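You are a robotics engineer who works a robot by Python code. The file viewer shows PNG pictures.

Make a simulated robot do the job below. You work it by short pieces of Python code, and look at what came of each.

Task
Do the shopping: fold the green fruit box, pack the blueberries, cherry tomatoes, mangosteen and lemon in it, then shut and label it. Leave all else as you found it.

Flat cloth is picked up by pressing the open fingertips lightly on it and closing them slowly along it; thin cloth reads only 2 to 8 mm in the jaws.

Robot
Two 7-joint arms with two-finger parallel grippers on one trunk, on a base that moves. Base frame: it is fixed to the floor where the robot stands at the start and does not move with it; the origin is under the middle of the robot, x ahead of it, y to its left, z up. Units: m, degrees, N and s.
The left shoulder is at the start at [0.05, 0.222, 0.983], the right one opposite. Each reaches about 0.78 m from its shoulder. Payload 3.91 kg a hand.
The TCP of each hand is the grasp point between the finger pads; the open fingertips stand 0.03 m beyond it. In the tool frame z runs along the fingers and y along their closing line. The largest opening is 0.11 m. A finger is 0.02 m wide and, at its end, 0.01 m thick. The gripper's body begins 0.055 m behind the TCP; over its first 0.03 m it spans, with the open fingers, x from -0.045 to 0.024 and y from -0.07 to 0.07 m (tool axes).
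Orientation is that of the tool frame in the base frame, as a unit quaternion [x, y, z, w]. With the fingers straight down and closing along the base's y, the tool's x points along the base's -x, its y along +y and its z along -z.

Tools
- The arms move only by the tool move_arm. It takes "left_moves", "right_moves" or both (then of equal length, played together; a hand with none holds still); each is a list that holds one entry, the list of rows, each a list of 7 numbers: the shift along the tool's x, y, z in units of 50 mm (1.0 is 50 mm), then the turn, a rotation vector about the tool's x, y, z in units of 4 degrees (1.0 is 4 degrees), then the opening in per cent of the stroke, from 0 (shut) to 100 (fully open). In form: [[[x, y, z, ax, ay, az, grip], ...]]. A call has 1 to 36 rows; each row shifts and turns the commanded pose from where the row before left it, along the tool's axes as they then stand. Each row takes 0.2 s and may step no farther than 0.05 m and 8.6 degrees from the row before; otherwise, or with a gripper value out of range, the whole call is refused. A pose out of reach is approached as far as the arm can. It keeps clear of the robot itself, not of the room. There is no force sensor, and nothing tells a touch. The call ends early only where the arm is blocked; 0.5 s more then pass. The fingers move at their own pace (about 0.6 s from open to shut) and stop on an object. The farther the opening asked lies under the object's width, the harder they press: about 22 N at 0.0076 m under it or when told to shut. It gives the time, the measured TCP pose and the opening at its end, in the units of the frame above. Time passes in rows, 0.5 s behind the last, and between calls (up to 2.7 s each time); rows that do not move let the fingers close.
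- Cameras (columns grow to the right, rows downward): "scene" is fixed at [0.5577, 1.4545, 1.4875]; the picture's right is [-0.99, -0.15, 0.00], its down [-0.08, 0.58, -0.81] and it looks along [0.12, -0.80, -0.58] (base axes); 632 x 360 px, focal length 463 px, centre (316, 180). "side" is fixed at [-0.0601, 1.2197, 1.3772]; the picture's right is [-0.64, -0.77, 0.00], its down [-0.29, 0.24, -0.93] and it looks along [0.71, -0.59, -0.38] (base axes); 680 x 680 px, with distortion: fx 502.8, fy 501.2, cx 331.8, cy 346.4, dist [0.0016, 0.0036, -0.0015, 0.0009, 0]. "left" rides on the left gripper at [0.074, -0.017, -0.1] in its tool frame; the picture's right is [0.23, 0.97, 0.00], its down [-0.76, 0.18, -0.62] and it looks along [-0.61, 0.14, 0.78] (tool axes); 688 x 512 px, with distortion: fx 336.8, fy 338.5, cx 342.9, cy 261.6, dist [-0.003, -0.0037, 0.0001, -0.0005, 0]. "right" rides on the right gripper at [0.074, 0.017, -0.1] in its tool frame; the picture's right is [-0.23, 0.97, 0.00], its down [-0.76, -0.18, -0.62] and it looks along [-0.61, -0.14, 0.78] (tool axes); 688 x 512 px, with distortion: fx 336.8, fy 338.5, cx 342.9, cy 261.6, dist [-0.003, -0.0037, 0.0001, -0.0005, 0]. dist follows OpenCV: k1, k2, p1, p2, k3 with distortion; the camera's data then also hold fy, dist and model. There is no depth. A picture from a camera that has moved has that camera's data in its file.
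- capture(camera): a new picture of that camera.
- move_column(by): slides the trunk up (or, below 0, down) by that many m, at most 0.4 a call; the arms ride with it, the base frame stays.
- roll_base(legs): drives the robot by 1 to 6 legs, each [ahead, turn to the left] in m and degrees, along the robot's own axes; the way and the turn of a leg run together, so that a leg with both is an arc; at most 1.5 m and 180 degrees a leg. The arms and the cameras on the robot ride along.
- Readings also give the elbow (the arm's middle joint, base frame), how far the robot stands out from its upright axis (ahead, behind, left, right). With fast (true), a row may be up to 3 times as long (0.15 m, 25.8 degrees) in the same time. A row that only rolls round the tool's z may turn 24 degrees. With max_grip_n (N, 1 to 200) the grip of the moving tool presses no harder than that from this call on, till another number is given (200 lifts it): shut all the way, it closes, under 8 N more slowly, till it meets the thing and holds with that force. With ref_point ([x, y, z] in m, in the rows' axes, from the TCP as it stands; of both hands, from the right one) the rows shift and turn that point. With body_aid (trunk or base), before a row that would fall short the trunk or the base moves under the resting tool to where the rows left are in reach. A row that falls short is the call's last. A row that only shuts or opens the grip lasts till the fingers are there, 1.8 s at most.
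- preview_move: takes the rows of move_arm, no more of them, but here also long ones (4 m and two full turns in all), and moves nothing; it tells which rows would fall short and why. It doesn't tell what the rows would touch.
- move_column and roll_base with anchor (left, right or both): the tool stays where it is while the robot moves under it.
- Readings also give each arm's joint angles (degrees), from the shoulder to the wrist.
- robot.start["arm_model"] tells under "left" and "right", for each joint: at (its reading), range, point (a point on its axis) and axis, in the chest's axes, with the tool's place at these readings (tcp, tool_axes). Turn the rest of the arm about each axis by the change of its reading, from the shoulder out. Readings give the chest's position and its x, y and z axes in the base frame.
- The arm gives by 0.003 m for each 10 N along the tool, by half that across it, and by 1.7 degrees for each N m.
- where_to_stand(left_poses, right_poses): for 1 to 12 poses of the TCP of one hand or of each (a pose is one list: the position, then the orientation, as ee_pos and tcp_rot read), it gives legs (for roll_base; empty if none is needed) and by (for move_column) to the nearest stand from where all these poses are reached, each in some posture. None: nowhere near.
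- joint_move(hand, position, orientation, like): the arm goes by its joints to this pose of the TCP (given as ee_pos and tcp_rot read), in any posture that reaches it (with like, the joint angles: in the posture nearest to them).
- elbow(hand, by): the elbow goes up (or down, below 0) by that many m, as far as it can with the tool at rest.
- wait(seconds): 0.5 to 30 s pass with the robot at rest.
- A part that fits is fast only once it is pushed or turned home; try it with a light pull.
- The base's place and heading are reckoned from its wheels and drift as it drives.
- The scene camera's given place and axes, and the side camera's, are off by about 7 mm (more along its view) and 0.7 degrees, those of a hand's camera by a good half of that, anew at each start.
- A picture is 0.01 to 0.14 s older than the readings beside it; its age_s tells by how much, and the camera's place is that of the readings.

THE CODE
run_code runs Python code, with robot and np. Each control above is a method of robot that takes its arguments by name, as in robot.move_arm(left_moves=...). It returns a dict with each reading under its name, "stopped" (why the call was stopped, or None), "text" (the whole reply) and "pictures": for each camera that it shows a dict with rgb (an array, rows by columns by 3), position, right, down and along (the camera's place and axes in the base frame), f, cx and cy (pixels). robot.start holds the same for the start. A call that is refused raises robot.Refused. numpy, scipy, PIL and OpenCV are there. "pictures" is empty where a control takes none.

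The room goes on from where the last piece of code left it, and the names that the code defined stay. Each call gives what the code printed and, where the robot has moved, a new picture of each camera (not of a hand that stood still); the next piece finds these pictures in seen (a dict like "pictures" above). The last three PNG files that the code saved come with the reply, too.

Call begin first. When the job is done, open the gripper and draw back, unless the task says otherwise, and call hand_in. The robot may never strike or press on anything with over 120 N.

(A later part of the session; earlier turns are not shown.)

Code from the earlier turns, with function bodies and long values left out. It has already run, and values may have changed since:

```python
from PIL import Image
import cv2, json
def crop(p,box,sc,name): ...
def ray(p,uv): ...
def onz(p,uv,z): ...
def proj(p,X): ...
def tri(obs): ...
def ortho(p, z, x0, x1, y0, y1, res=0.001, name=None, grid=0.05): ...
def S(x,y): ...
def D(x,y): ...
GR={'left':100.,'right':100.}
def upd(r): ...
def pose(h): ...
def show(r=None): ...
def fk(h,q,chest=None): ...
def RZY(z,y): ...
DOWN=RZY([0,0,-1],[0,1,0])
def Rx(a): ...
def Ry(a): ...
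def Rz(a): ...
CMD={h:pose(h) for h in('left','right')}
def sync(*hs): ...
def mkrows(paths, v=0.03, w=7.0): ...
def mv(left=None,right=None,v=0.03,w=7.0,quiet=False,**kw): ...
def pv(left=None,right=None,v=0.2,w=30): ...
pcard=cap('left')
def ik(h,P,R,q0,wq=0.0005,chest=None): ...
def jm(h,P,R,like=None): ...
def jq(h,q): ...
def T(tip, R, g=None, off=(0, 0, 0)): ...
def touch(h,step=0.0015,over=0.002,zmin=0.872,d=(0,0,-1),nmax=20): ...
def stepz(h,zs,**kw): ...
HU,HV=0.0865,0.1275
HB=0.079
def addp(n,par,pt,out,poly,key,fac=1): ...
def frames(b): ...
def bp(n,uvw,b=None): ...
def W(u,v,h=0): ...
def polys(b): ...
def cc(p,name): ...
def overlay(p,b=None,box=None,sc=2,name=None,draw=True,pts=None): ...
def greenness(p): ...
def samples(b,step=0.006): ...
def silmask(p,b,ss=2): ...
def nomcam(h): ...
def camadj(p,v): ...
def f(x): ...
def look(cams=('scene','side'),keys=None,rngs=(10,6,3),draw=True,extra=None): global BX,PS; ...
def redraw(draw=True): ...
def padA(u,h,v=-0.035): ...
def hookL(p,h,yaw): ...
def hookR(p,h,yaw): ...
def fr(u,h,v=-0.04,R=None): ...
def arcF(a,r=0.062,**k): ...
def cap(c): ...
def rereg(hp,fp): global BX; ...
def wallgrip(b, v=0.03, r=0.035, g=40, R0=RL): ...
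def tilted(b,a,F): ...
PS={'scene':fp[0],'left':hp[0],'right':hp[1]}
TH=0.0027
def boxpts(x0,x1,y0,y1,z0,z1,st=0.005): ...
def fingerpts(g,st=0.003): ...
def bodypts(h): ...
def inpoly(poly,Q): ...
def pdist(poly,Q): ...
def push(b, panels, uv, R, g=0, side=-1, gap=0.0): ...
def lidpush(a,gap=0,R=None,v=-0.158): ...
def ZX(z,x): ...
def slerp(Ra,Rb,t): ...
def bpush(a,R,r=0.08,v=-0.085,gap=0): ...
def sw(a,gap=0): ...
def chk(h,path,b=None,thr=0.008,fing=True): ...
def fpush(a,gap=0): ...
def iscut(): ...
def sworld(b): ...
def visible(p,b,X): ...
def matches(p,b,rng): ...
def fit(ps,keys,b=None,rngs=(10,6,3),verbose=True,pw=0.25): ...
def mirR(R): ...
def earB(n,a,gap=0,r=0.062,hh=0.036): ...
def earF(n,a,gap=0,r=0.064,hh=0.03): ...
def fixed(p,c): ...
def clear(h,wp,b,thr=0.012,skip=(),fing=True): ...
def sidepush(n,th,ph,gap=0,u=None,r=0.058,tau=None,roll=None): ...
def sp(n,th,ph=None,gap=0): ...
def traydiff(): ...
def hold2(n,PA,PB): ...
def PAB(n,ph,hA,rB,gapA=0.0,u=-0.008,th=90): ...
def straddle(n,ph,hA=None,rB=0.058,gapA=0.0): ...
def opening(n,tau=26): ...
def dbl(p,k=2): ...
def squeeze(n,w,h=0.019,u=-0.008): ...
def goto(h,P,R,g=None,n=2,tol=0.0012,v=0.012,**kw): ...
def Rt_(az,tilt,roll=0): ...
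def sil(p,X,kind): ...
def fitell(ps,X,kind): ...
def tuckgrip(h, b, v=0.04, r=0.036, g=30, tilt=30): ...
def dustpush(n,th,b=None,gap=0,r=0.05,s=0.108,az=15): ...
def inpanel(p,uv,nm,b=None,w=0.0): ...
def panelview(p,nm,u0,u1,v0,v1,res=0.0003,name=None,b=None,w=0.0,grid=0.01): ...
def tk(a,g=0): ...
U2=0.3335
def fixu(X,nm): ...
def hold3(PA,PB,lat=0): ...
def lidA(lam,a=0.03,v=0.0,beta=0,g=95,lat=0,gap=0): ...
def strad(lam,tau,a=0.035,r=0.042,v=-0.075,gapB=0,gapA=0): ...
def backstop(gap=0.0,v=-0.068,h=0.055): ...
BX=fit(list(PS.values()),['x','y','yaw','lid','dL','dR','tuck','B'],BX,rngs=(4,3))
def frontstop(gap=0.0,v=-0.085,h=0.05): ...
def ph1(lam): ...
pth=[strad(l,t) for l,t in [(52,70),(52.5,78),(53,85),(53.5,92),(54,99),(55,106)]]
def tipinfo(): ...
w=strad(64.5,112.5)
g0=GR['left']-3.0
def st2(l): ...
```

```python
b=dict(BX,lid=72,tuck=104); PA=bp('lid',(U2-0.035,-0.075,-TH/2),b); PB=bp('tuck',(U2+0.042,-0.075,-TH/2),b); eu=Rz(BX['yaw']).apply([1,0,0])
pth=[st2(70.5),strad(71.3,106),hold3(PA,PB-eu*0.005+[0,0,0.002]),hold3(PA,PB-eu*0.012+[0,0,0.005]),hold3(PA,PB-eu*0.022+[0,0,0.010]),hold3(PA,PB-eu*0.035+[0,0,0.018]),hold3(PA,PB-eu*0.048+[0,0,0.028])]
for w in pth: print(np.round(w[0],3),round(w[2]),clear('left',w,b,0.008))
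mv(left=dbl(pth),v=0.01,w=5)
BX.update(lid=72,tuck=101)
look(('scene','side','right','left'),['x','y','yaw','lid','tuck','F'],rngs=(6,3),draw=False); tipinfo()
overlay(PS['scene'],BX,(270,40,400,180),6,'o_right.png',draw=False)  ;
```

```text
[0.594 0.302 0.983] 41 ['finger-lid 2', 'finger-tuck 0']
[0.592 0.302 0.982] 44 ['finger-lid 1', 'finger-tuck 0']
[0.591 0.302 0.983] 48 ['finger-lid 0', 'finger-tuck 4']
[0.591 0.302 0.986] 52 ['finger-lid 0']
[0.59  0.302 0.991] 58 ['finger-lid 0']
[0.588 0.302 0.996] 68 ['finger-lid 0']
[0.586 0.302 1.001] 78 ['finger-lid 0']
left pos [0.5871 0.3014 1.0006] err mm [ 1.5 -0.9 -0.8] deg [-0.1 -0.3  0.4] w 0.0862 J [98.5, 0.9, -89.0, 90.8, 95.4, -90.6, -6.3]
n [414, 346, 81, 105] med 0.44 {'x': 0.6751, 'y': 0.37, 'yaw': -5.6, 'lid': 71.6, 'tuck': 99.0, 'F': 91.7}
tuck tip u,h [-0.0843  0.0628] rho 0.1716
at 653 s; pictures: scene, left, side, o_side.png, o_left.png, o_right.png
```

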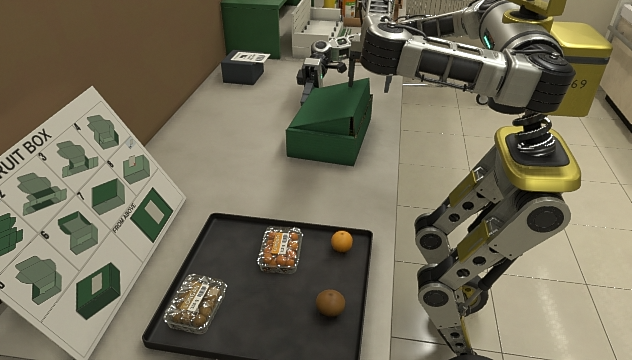

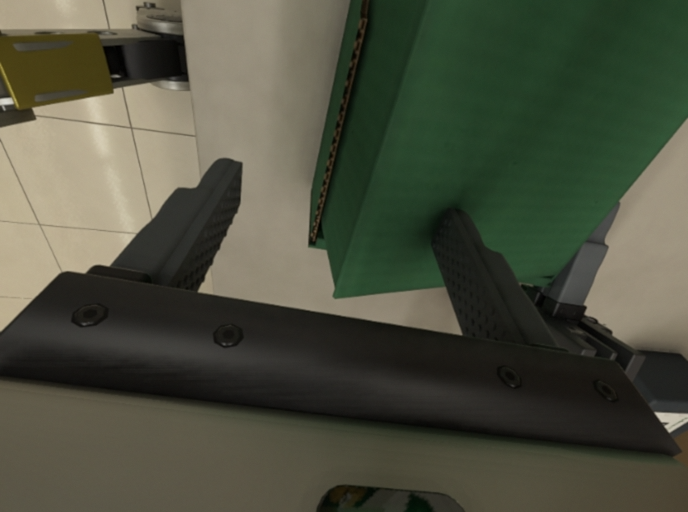

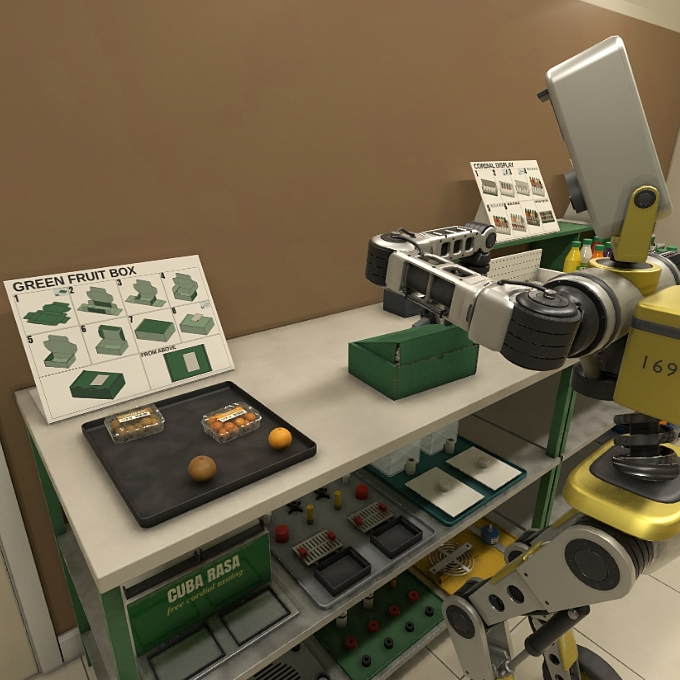

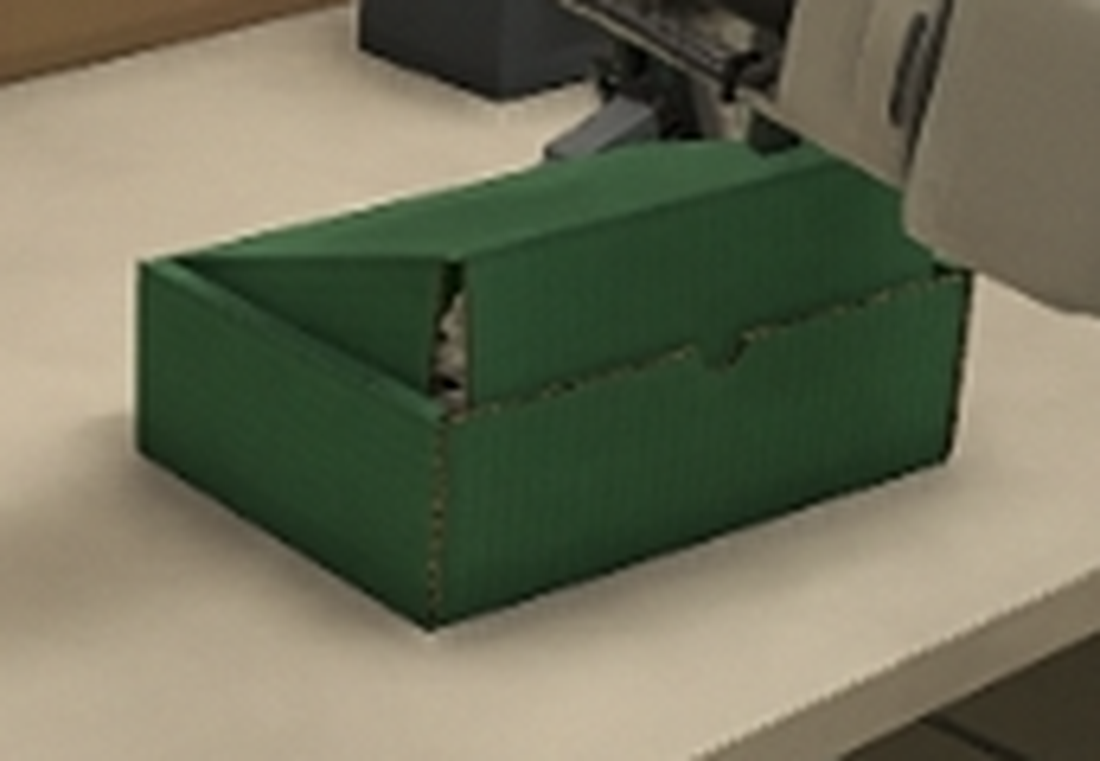

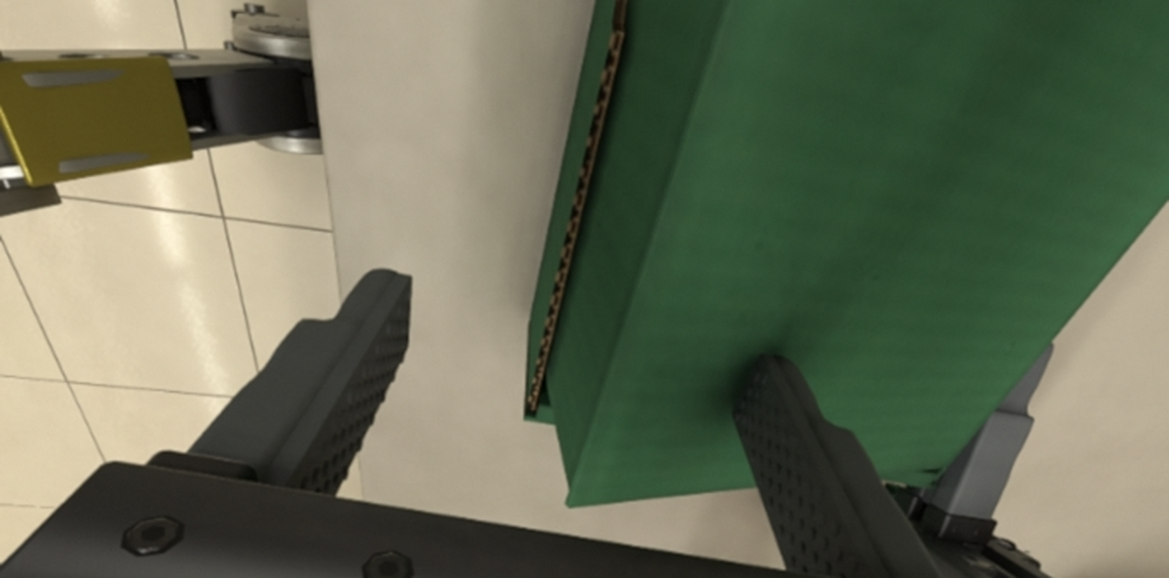

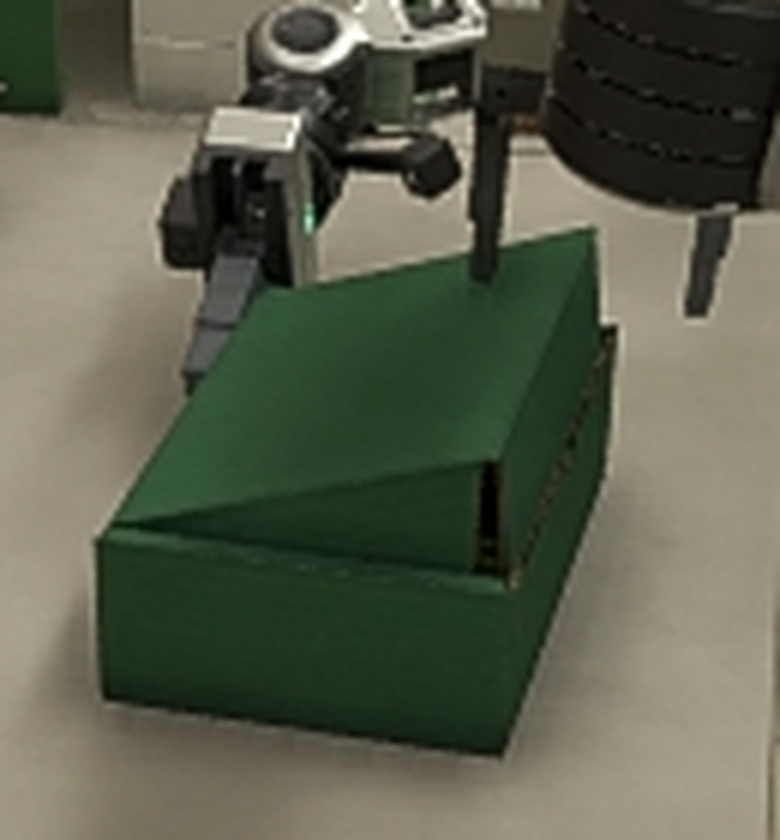

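```python
BX.update(x=0.6757,y=0.3696,yaw=-5.1)
def dn(l): return lidA(l,a=0.035,v=-0.075,beta=0,g=78)
for ls in ([74,76,78],[80,82],[84,86],[87.5,89],[90]):
    r=mv(left=[dn(l) for l in ls],v=0.006,quiet=True); e=(pose('left')[0]-CMD['left'][0])*1000; print(ls[-1],pose('left')[0],np.round(e,1))
    if e[2]>3: break
BX.update(lid=ls[-1],tuck=91)
look(('scene','side','right','left'),['x','y','yaw','lid'],rngs=(4,3),draw=False)
overlay(PS['scene'],BX,(270,40,400,180),6,'o_right.png',draw=False)  ;
```

```text
78 [0.5843 0.3017 0.9887] [ 1.1 -0.9 -1.5]
82 [0.5827 0.3024 0.981 ] [ 1.2 -0.3 -0. ]
86 [0.5815 0.3011 0.972 ] [ 1.1 -1.7  0.2]
89 [0.5828 0.3011 0.9648] [ 2.8 -1.7 -0.1]
90 [0.5826 0.3009 0.9615] [ 2.6 -1.9 -1. ]
n [493, 403, 104, 93] med 0.47 {'x': 0.6749, 'y': 0.3691, 'yaw': -5.6, 'lid': 87.9}
at 657 s; pictures: scene, left, side, o_side.png, o_left.png, o_right.png
```

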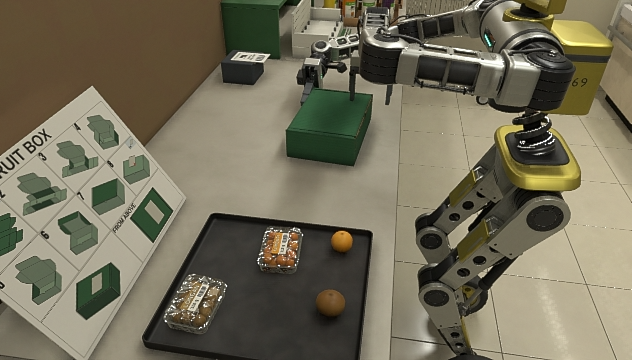

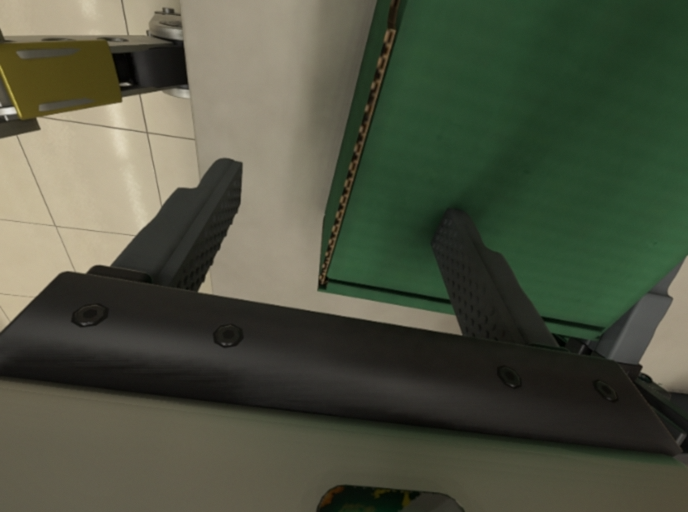

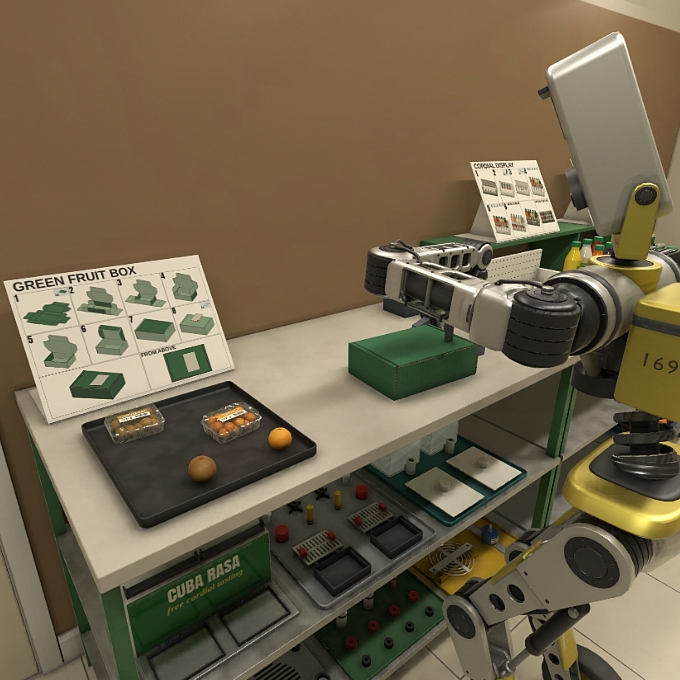

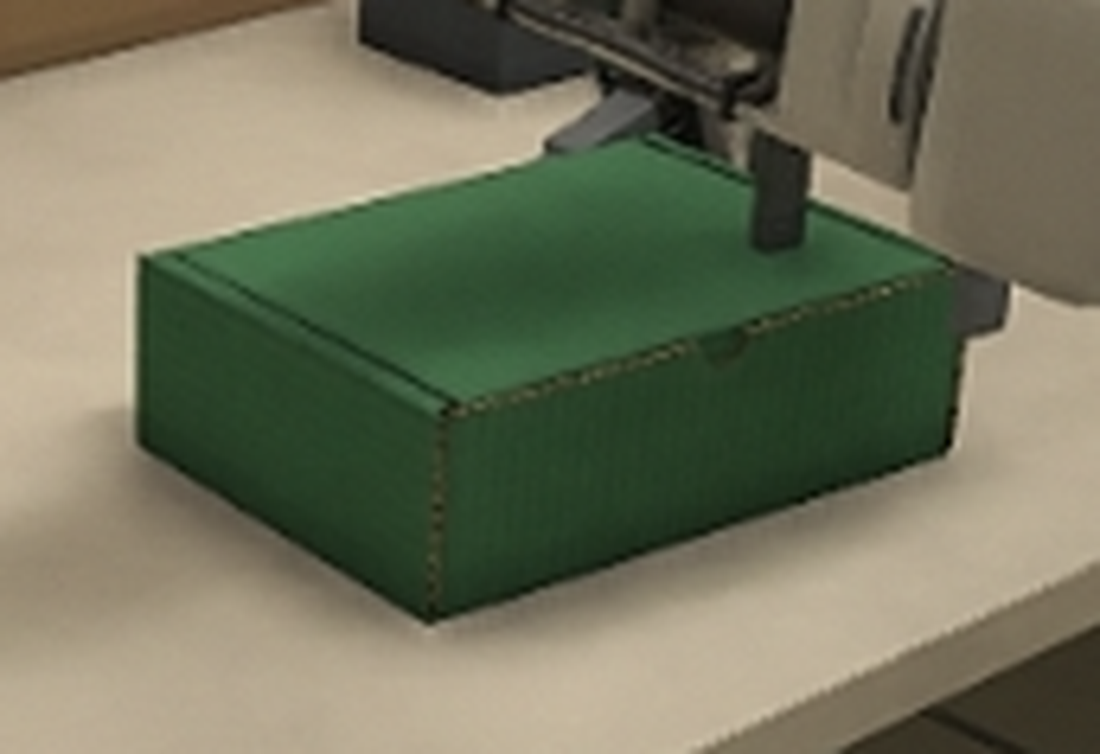

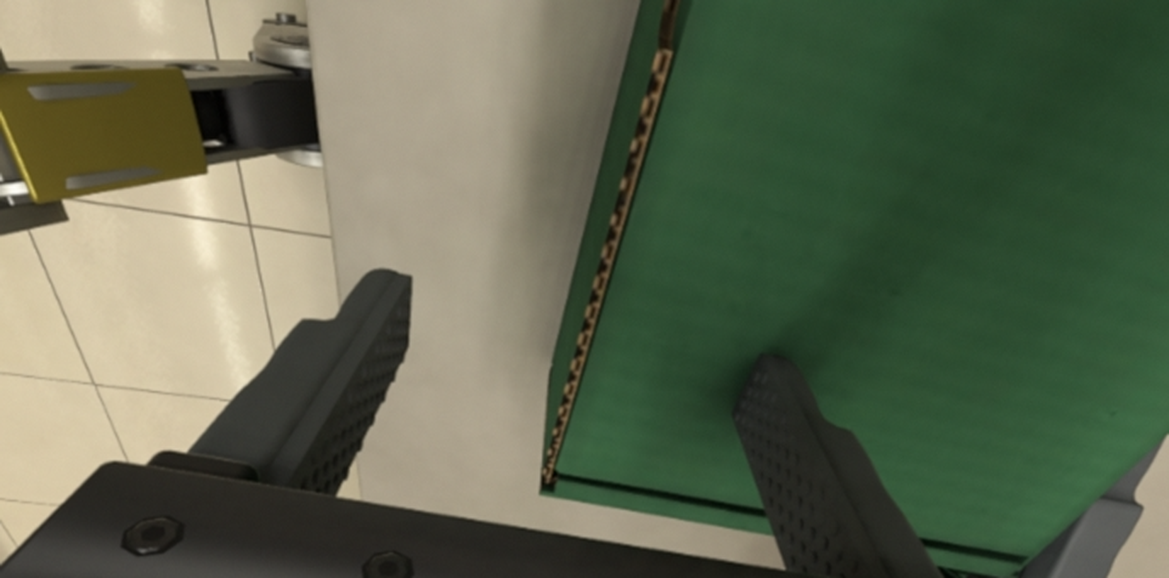

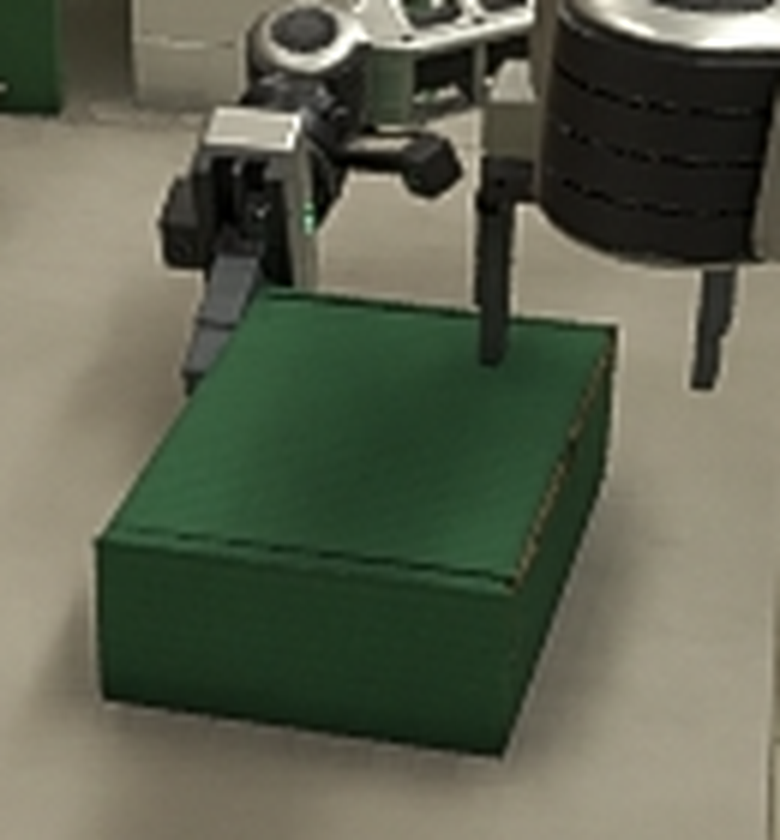

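```python
for z in (0.9605,0.9585,0.957,0.9555):
    stepz('left',[z])
    if pose('left')[0][2]-z>0.0015: break
ps1=cap('side')
stepz('left',[0.962,0.966,0.975])
mv(left=[(CMD['left'][0]+[0,0,0.04],None,None)])
upd(robot.wait(seconds=2))
look(('scene','side','right','left'),['x','y','yaw','lid'],rngs=(4,3),draw=False)
a=np.array(Image.fromarray(ps1['rgb'].astype(np.uint8)).crop((335,310,490,410)).resize((930,600),Image.LANCZOS)); b_=np.array(Image.fromarray(PS['side']['rgb'].astype(np.uint8)).crop((335,310,490,410)).resize((930,600),Image.LANCZOS))
Image.fromarray(np.vstack([a,b_])).save('o_side.png')
overlay(PS['scene'],BX,(270,40,400,180),6,'o_right.png',draw=False)  ;
```

```text
0.9605 [0.5825 0.3012 0.9594] [ 2.5 -1.6 -1.1] 0.0863
0.9585 [0.582  0.302  0.9576] [ 2.  -0.8 -0.9] 0.0863
0.957 [0.582  0.302  0.9571] [ 2.  -0.8  0.1] 0.086
0.9555 [0.5813 0.302  0.957 ] [ 1.3 -0.8  1.5] 0.086
0.962 [0.5817 0.3018 0.9603] [ 1.7 -1.  -1.7] 0.0865
0.966 [0.5817 0.3023 0.9648] [ 1.7 -0.5 -1.2] 0.0865
0.975 [0.5817 0.3025 0.9736] [ 1.7 -0.3 -1.4] 0.0865
left pos [0.5809 0.3014 1.0122] err mm [ 0.9 -1.4 -2.8] deg [ 0.1 -0.2  0.5] w 0.0865 J [99.1, 0.8, -87.9, 89.6, 98.8, -92.2, -7.2]
n [503, 461, 104, 123] med 0.26 {'x': 0.6753, 'y': 0.3684, 'yaw': -5.3, 'lid': 88.1}
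at 664 s; pictures: scene, left, side, o_left.png, o_side.png, o_right.png
```

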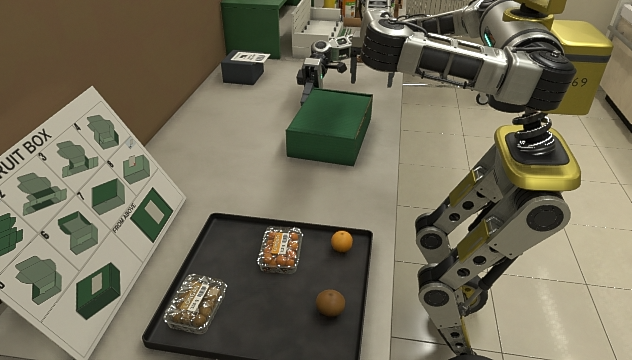

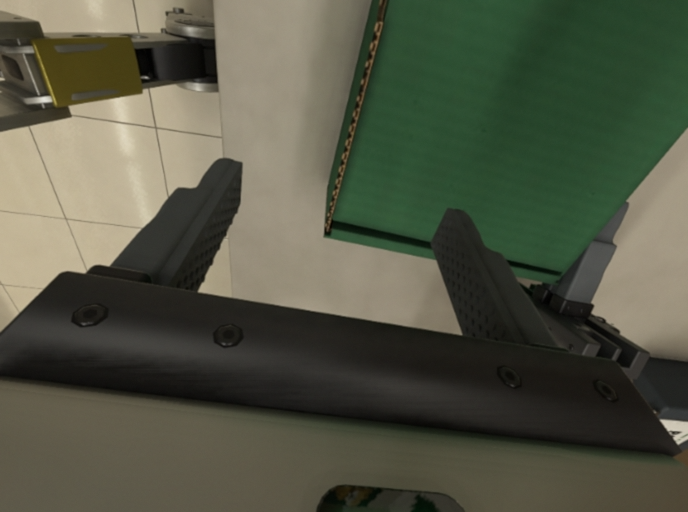

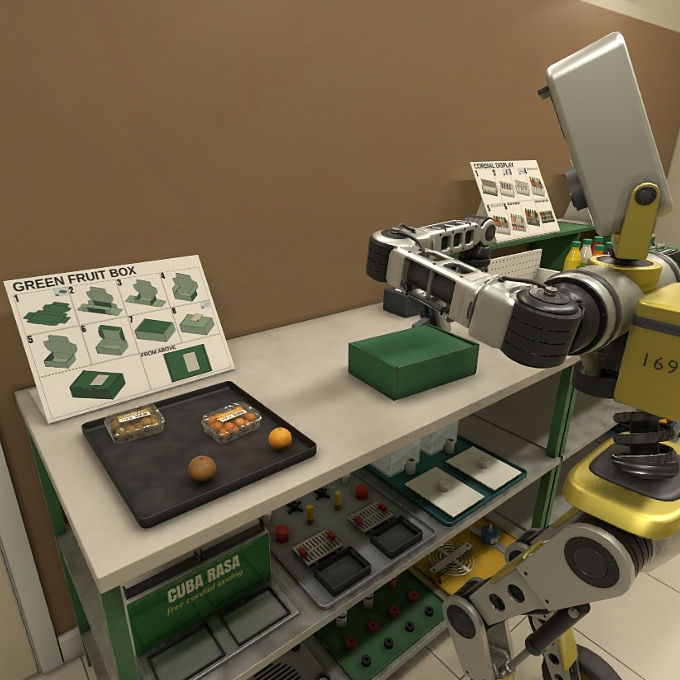

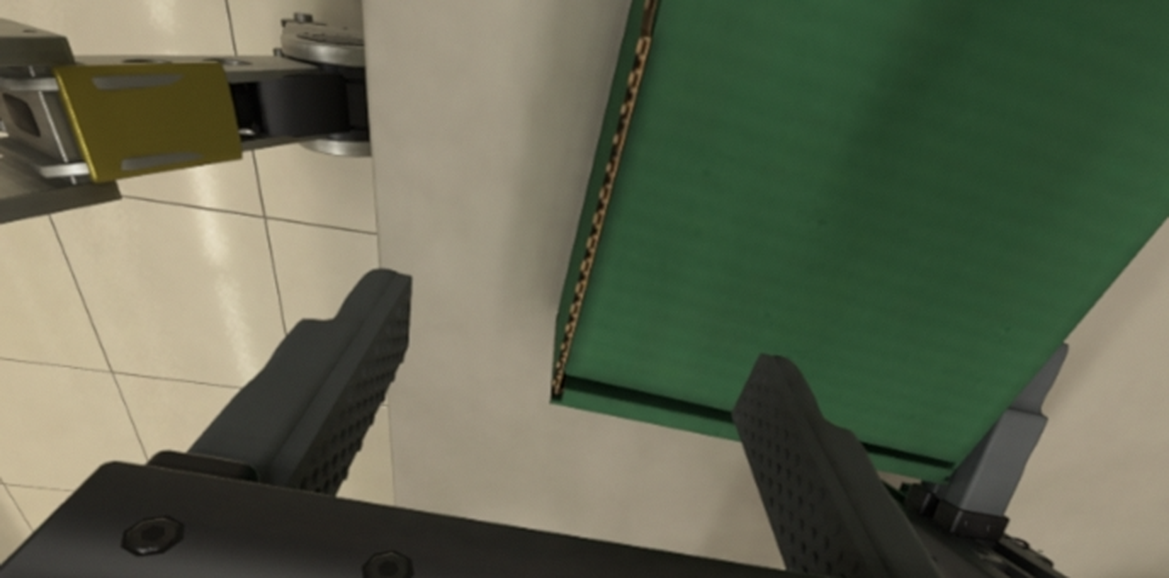

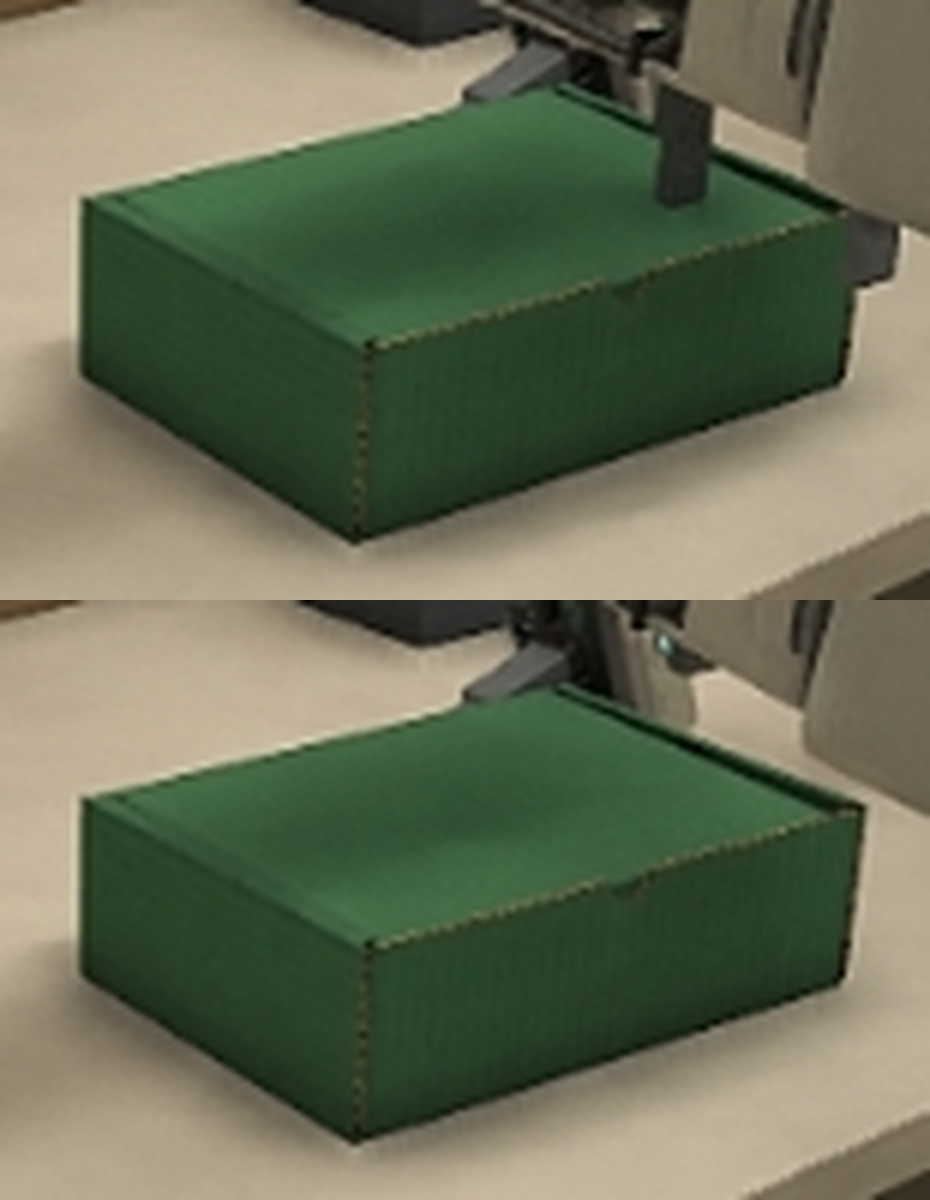

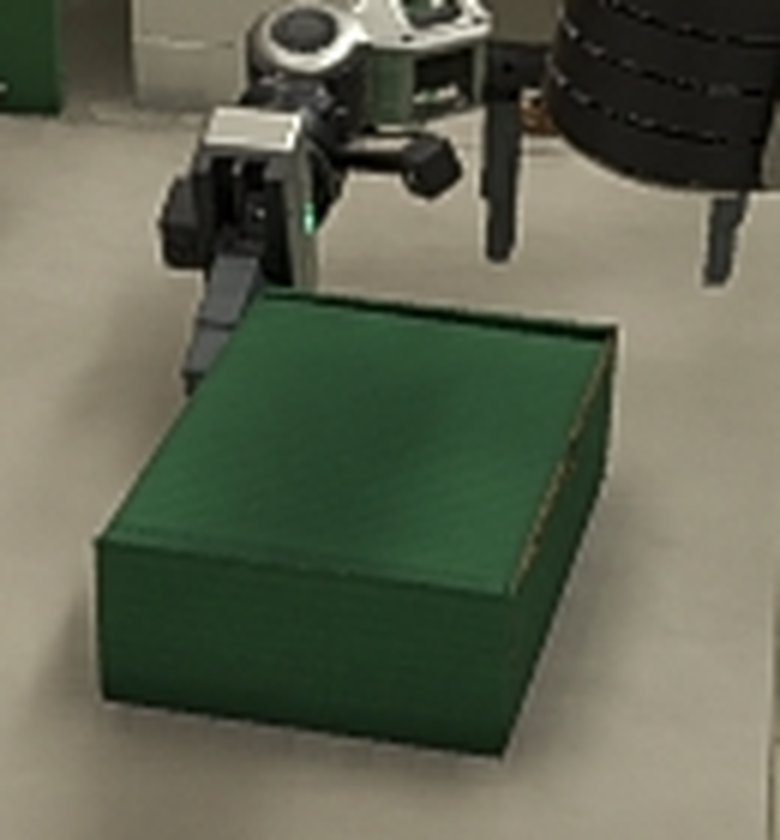

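```python
img=pcard['rgb'].astype(np.uint8)
src=np.float32([[790,365],[568,318],[595,155],[820,208]])/2-0.25
S_=4.0
dst=np.float32([[0,0],[258,0],[258,176],[0,176]])*S_/1.5+40
Hm=cv2.getPerspectiveTransform(src,dst)
out=cv2.warpPerspective(img,Hm,(770,550),flags=cv2.INTER_CUBIC)
g=cv2.cvtColor(out,cv2.COLOR_RGB2GRAY).astype(float)
def edges(prof):
    t=(prof.max()+np.percentile(prof,20))/2; m=prof>t; return np.where(np.diff(m.astype(int))!=0)[0]+0.5
eh=edges(g[230:320].mean(0)); ev=edges(g[:,380:480].mean(1)); print(eh,ev)
print('v centre',-((eh[1]+eh[2])/2-(eh[0]+eh[3])/2)/(eh[3]-eh[0])*0.258,'w',(eh[2]-eh[1])/(eh[3]-eh[0])*0.258,'u centre',-((ev[1]+ev[2])/2-(ev[0]+ev[3])/2)/(ev[3]-ev[0])*0.176,'l',(ev[2]-ev[1])/(ev[3]-ev[0])*0.176)
Image.fromarray(out).save('a.png')
Image.fromarray(img[120:300,200:660][::-1,::-1]).resize((1380,540),Image.LANCZOS).save('b.png')
```

```text
[ 38.5 340.5 536.5 733.5] [ 37.5 124.5 420.5 510.5]
v centre -0.019489208633093526 w 0.07275971223021582 u centre 0.0005581395348837209 l 0.11013953488372093
at 664 s; pictures: a.png, b.png
```

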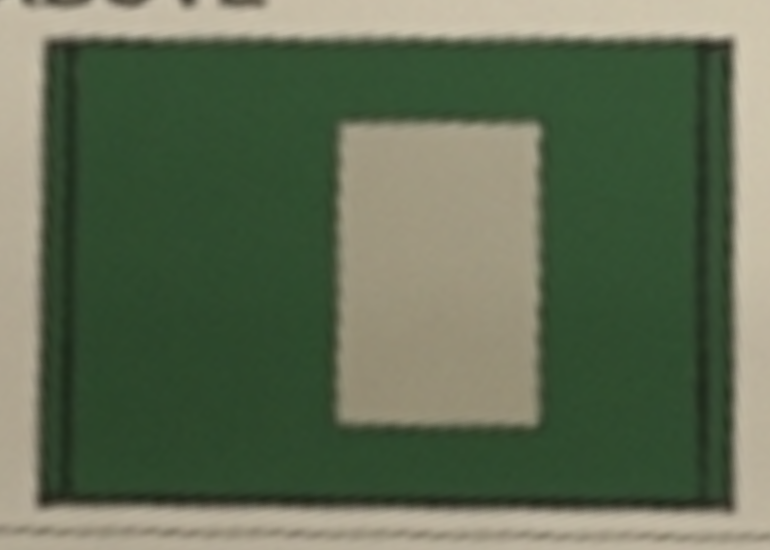

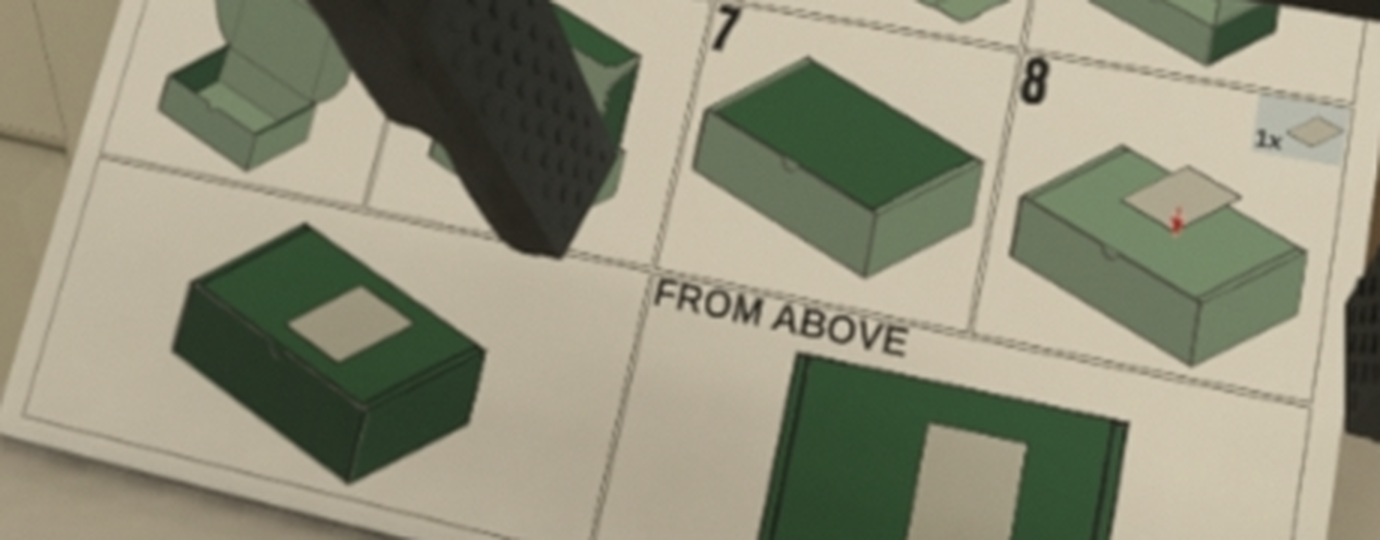

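```python
BX.update(lid=92,tuck=88,F=90,x=0.6757,y=0.3692,yaw=-5.2)
ey=Rz(BX['yaw']).apply([0,1,0]); w=backstop(0.012)
Rv=Rt_(-5,30)
pr=[w,(w[0]-ey*0.10+[0,0,0.03],w[1],0),(np.array([0.78,0.12,1.03]),slerp(w[1],Rv,0.5) if False else Rx(35)*Ry(-15)*DOWN,50),(np.array([0.90,0.02,1.03]),Rv,100)]
pl=[(np.array([0.58,0.45,1.06]),Rz(-45)*DOWN,60),(np.array([0.58,0.56,1.06]),DOWN,60)]
chk('right',pr); chk('left',pl); pv(right=pr)
mv(left=pl,v=0.03); mv(right=pr,v=0.025)
plab1=cap('right'); crop(plab1,(0,0,688,340),1.8,'a.png')
ortho(plab1,0.922,0.89,1.12,-0.09,0.12,0.0003,'b.png',grid=0.01)
crop(cap('scene'),(205,35,285,100),10,'c.png')
```

```text
every row is in reach
left pos [0.5794 0.5585 1.0586] err mm [-0.6 -1.5 -1.4] deg [0.1 0.1 0.3] w 0.0661 J [107.9, 48.8, -89.5, 115.8, 106.9, -97.5, 67.1]
right pos [0.9016 0.0199 1.0291] err mm [ 1.6 -0.1 -0.9] deg [-0.4  0.4  0.4] w 0.11 J [94.3, 35.9, -86.6, 44.0, 80.2, -68.0, 15.2]
at 672 s; pictures: scene, right, left, side, a.png, b.png, c.png
```

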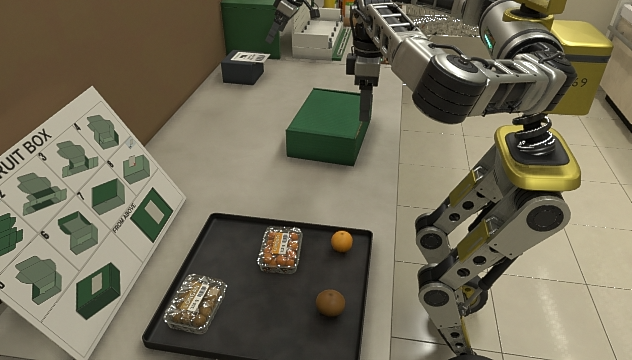

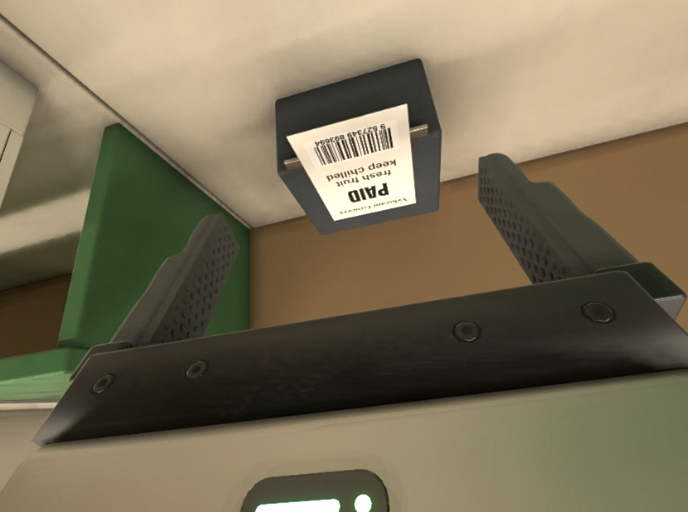

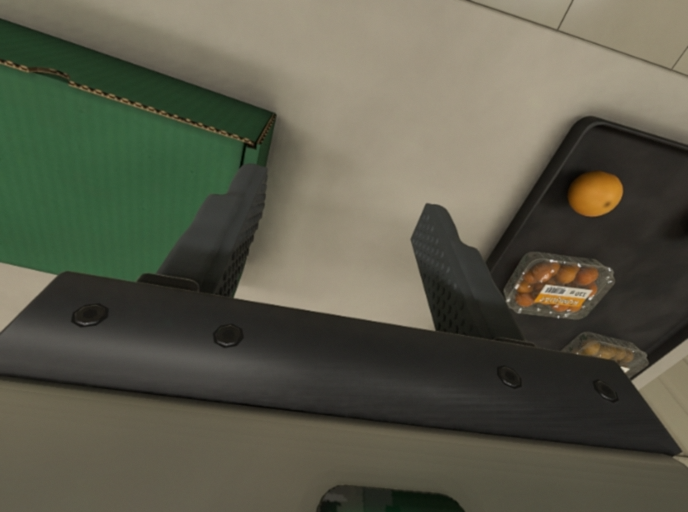

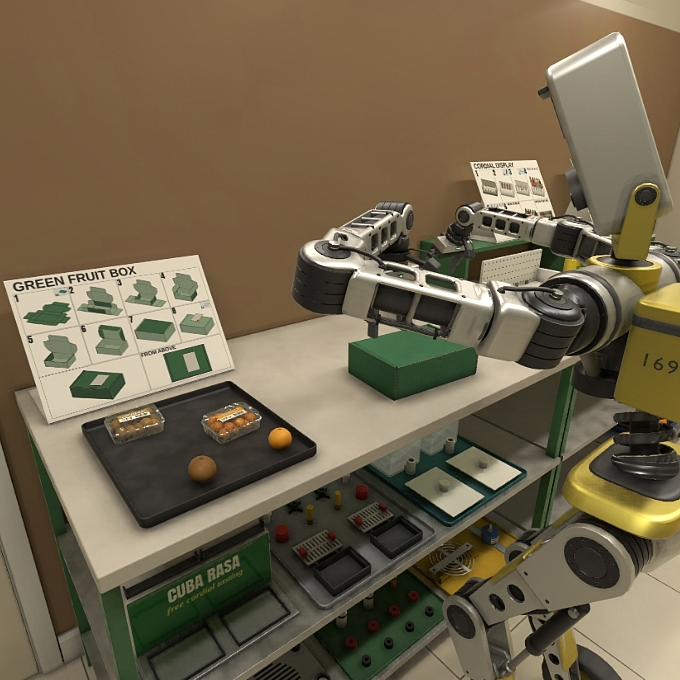

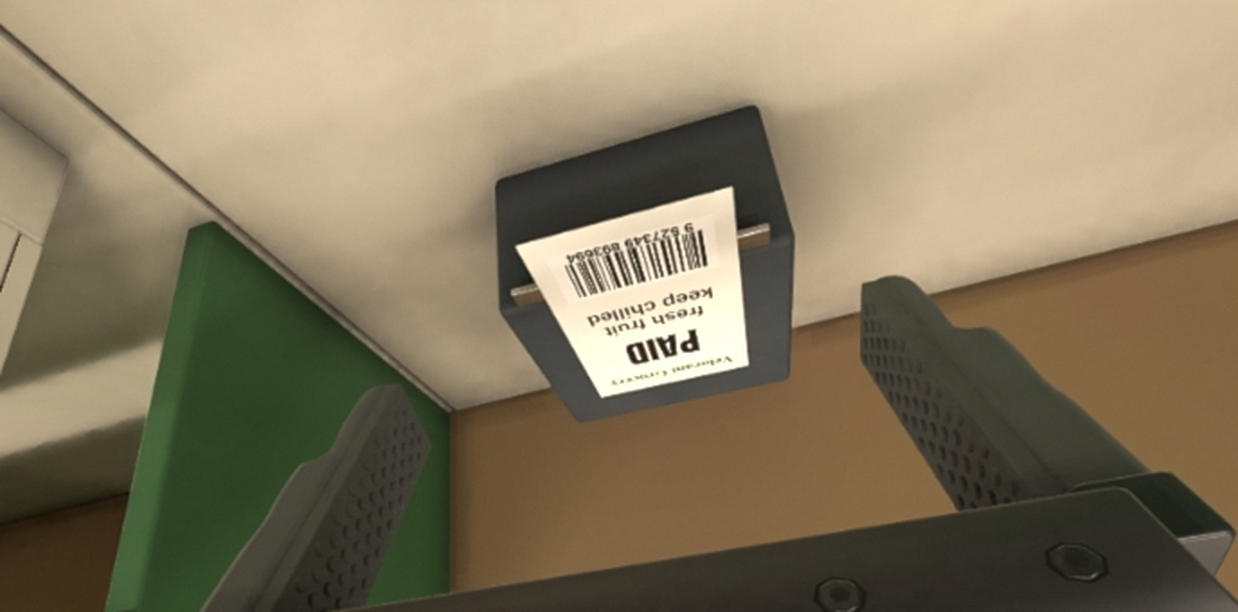

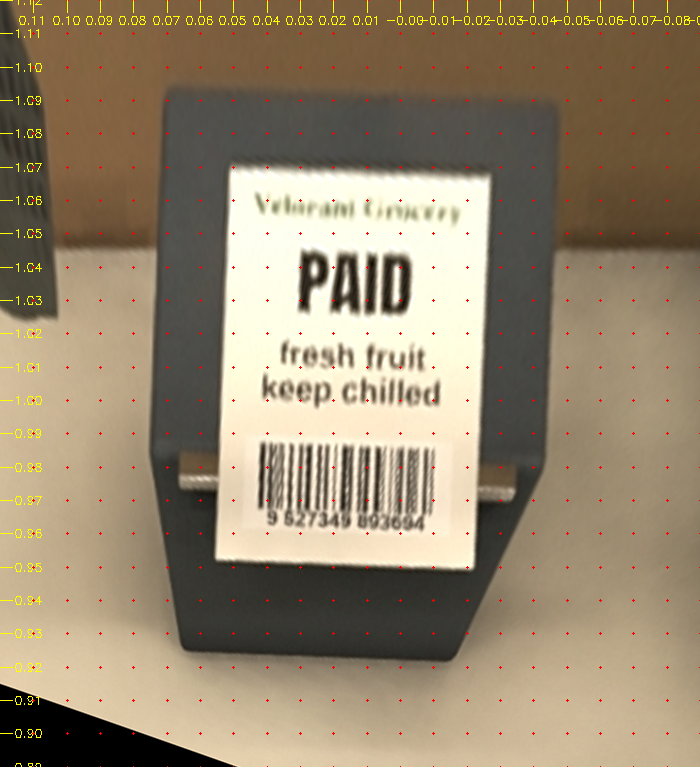

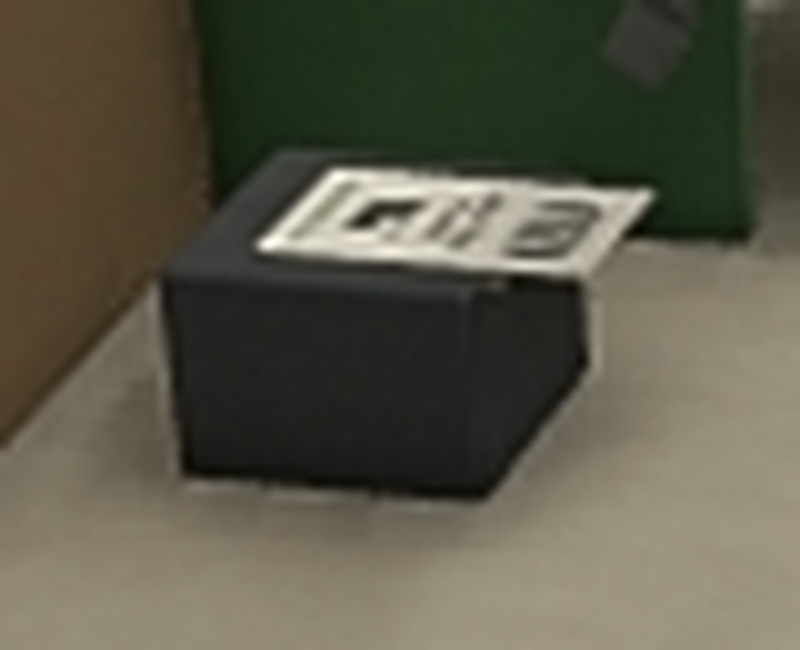

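```python
def labcorners(p,X,rad=0.09,thr=None):
    rgb=p['rgb'].astype(np.uint8);g=cv2.cvtColor(rgb,cv2.COLOR_RGB2GRAY);q=proj(p,np.array([X]))[0];R_=rad/np.linalg.norm(X-p['position'])*p['f']
    yy,xx=np.mgrid[:g.shape[0],:g.shape[1]];win=((xx-q[0])**2+(yy-q[1])**2<R_**2)
    m=((g>(thr or 200))&win).astype(np.uint8);m=cv2.morphologyEx(m,cv2.MORPH_CLOSE,np.ones((5,5),np.uint8))
    cs,_=cv2.findContours(m,cv2.RETR_EXTERNAL,cv2.CHAIN_APPROX_NONE);c=max(cs,key=cv2.contourArea);c=cv2.convexHull(c)
    return cv2.approxPolyDP(c,0.02*cv2.arcLength(c,True),True)[:,0].astype(float)
pc=cap('scene')
hc=np.array([[733,187],[515,245],[601,398],[748,365]])/1.8-0.22   # near-left, near-right, far-right, far-left
sc=np.array([[585,276],[658,189],[333,168],[255,247]])/10+[205,35]-0.45
for a,b in zip(hc,sc): print(tri([(plab1,a),(pc,b)]))
mv(right=[(np.array([0.86,0.06,0.99]),Rt_(-12,55),100)],v=0.02)
plab2=cap('right'); crop(plab2,(150,0,550,260),3,'a.png'); show()
```

```text
(array([0.9489, 0.0555, 0.925 ]), [0.0005865497176010715, 0.0005865497176012084])
(array([ 0.9434, -0.0194,  0.9271]), [0.000587847751013412, 0.0005878477510134684])
(array([ 1.0603, -0.0252,  0.9253]), [0.0009002661457086248, 0.0009002661457083192])
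(array([1.0628, 0.0508, 0.9254]), [0.0004245369697670842, 0.0004245369697669832])
right pos [0.8599 0.0622 0.9889] err mm [-0.1  2.2 -1.1] deg [-0.4  0.4  0.4] w 0.11 J [89.4, 52.3, -96.3, 88.4, 39.2, -53.6, 69.5]
t 672.8 stopped None base [0.2081, 0.3772, 1.2] chest [0.2097, 0.3731, 1.139] out [0.685, 0.293, 0.491, 0.51]
  left [0.5796 0.5585 1.0586] z [-0.002 -0.    -1.   ] y [-0.004  1.     0.   ] w 0.0661 J [109.6, 48.6, -90.8, 115.4, 107.8, -97.1, 66.5] elb [0.4468, 0.8114, 1.2068]
  right [0.8599 0.0622 0.9889] z [ 0.799 -0.169 -0.578] y [ 0.201  0.98  -0.008] w 0.11 J [89.4, 52.3, -96.3, 88.4, 39.2, -53.6, 69.5] elb [0.4705, -0.0641, 1.131]
at 673 s; pictures: scene, right, side, a.png
```

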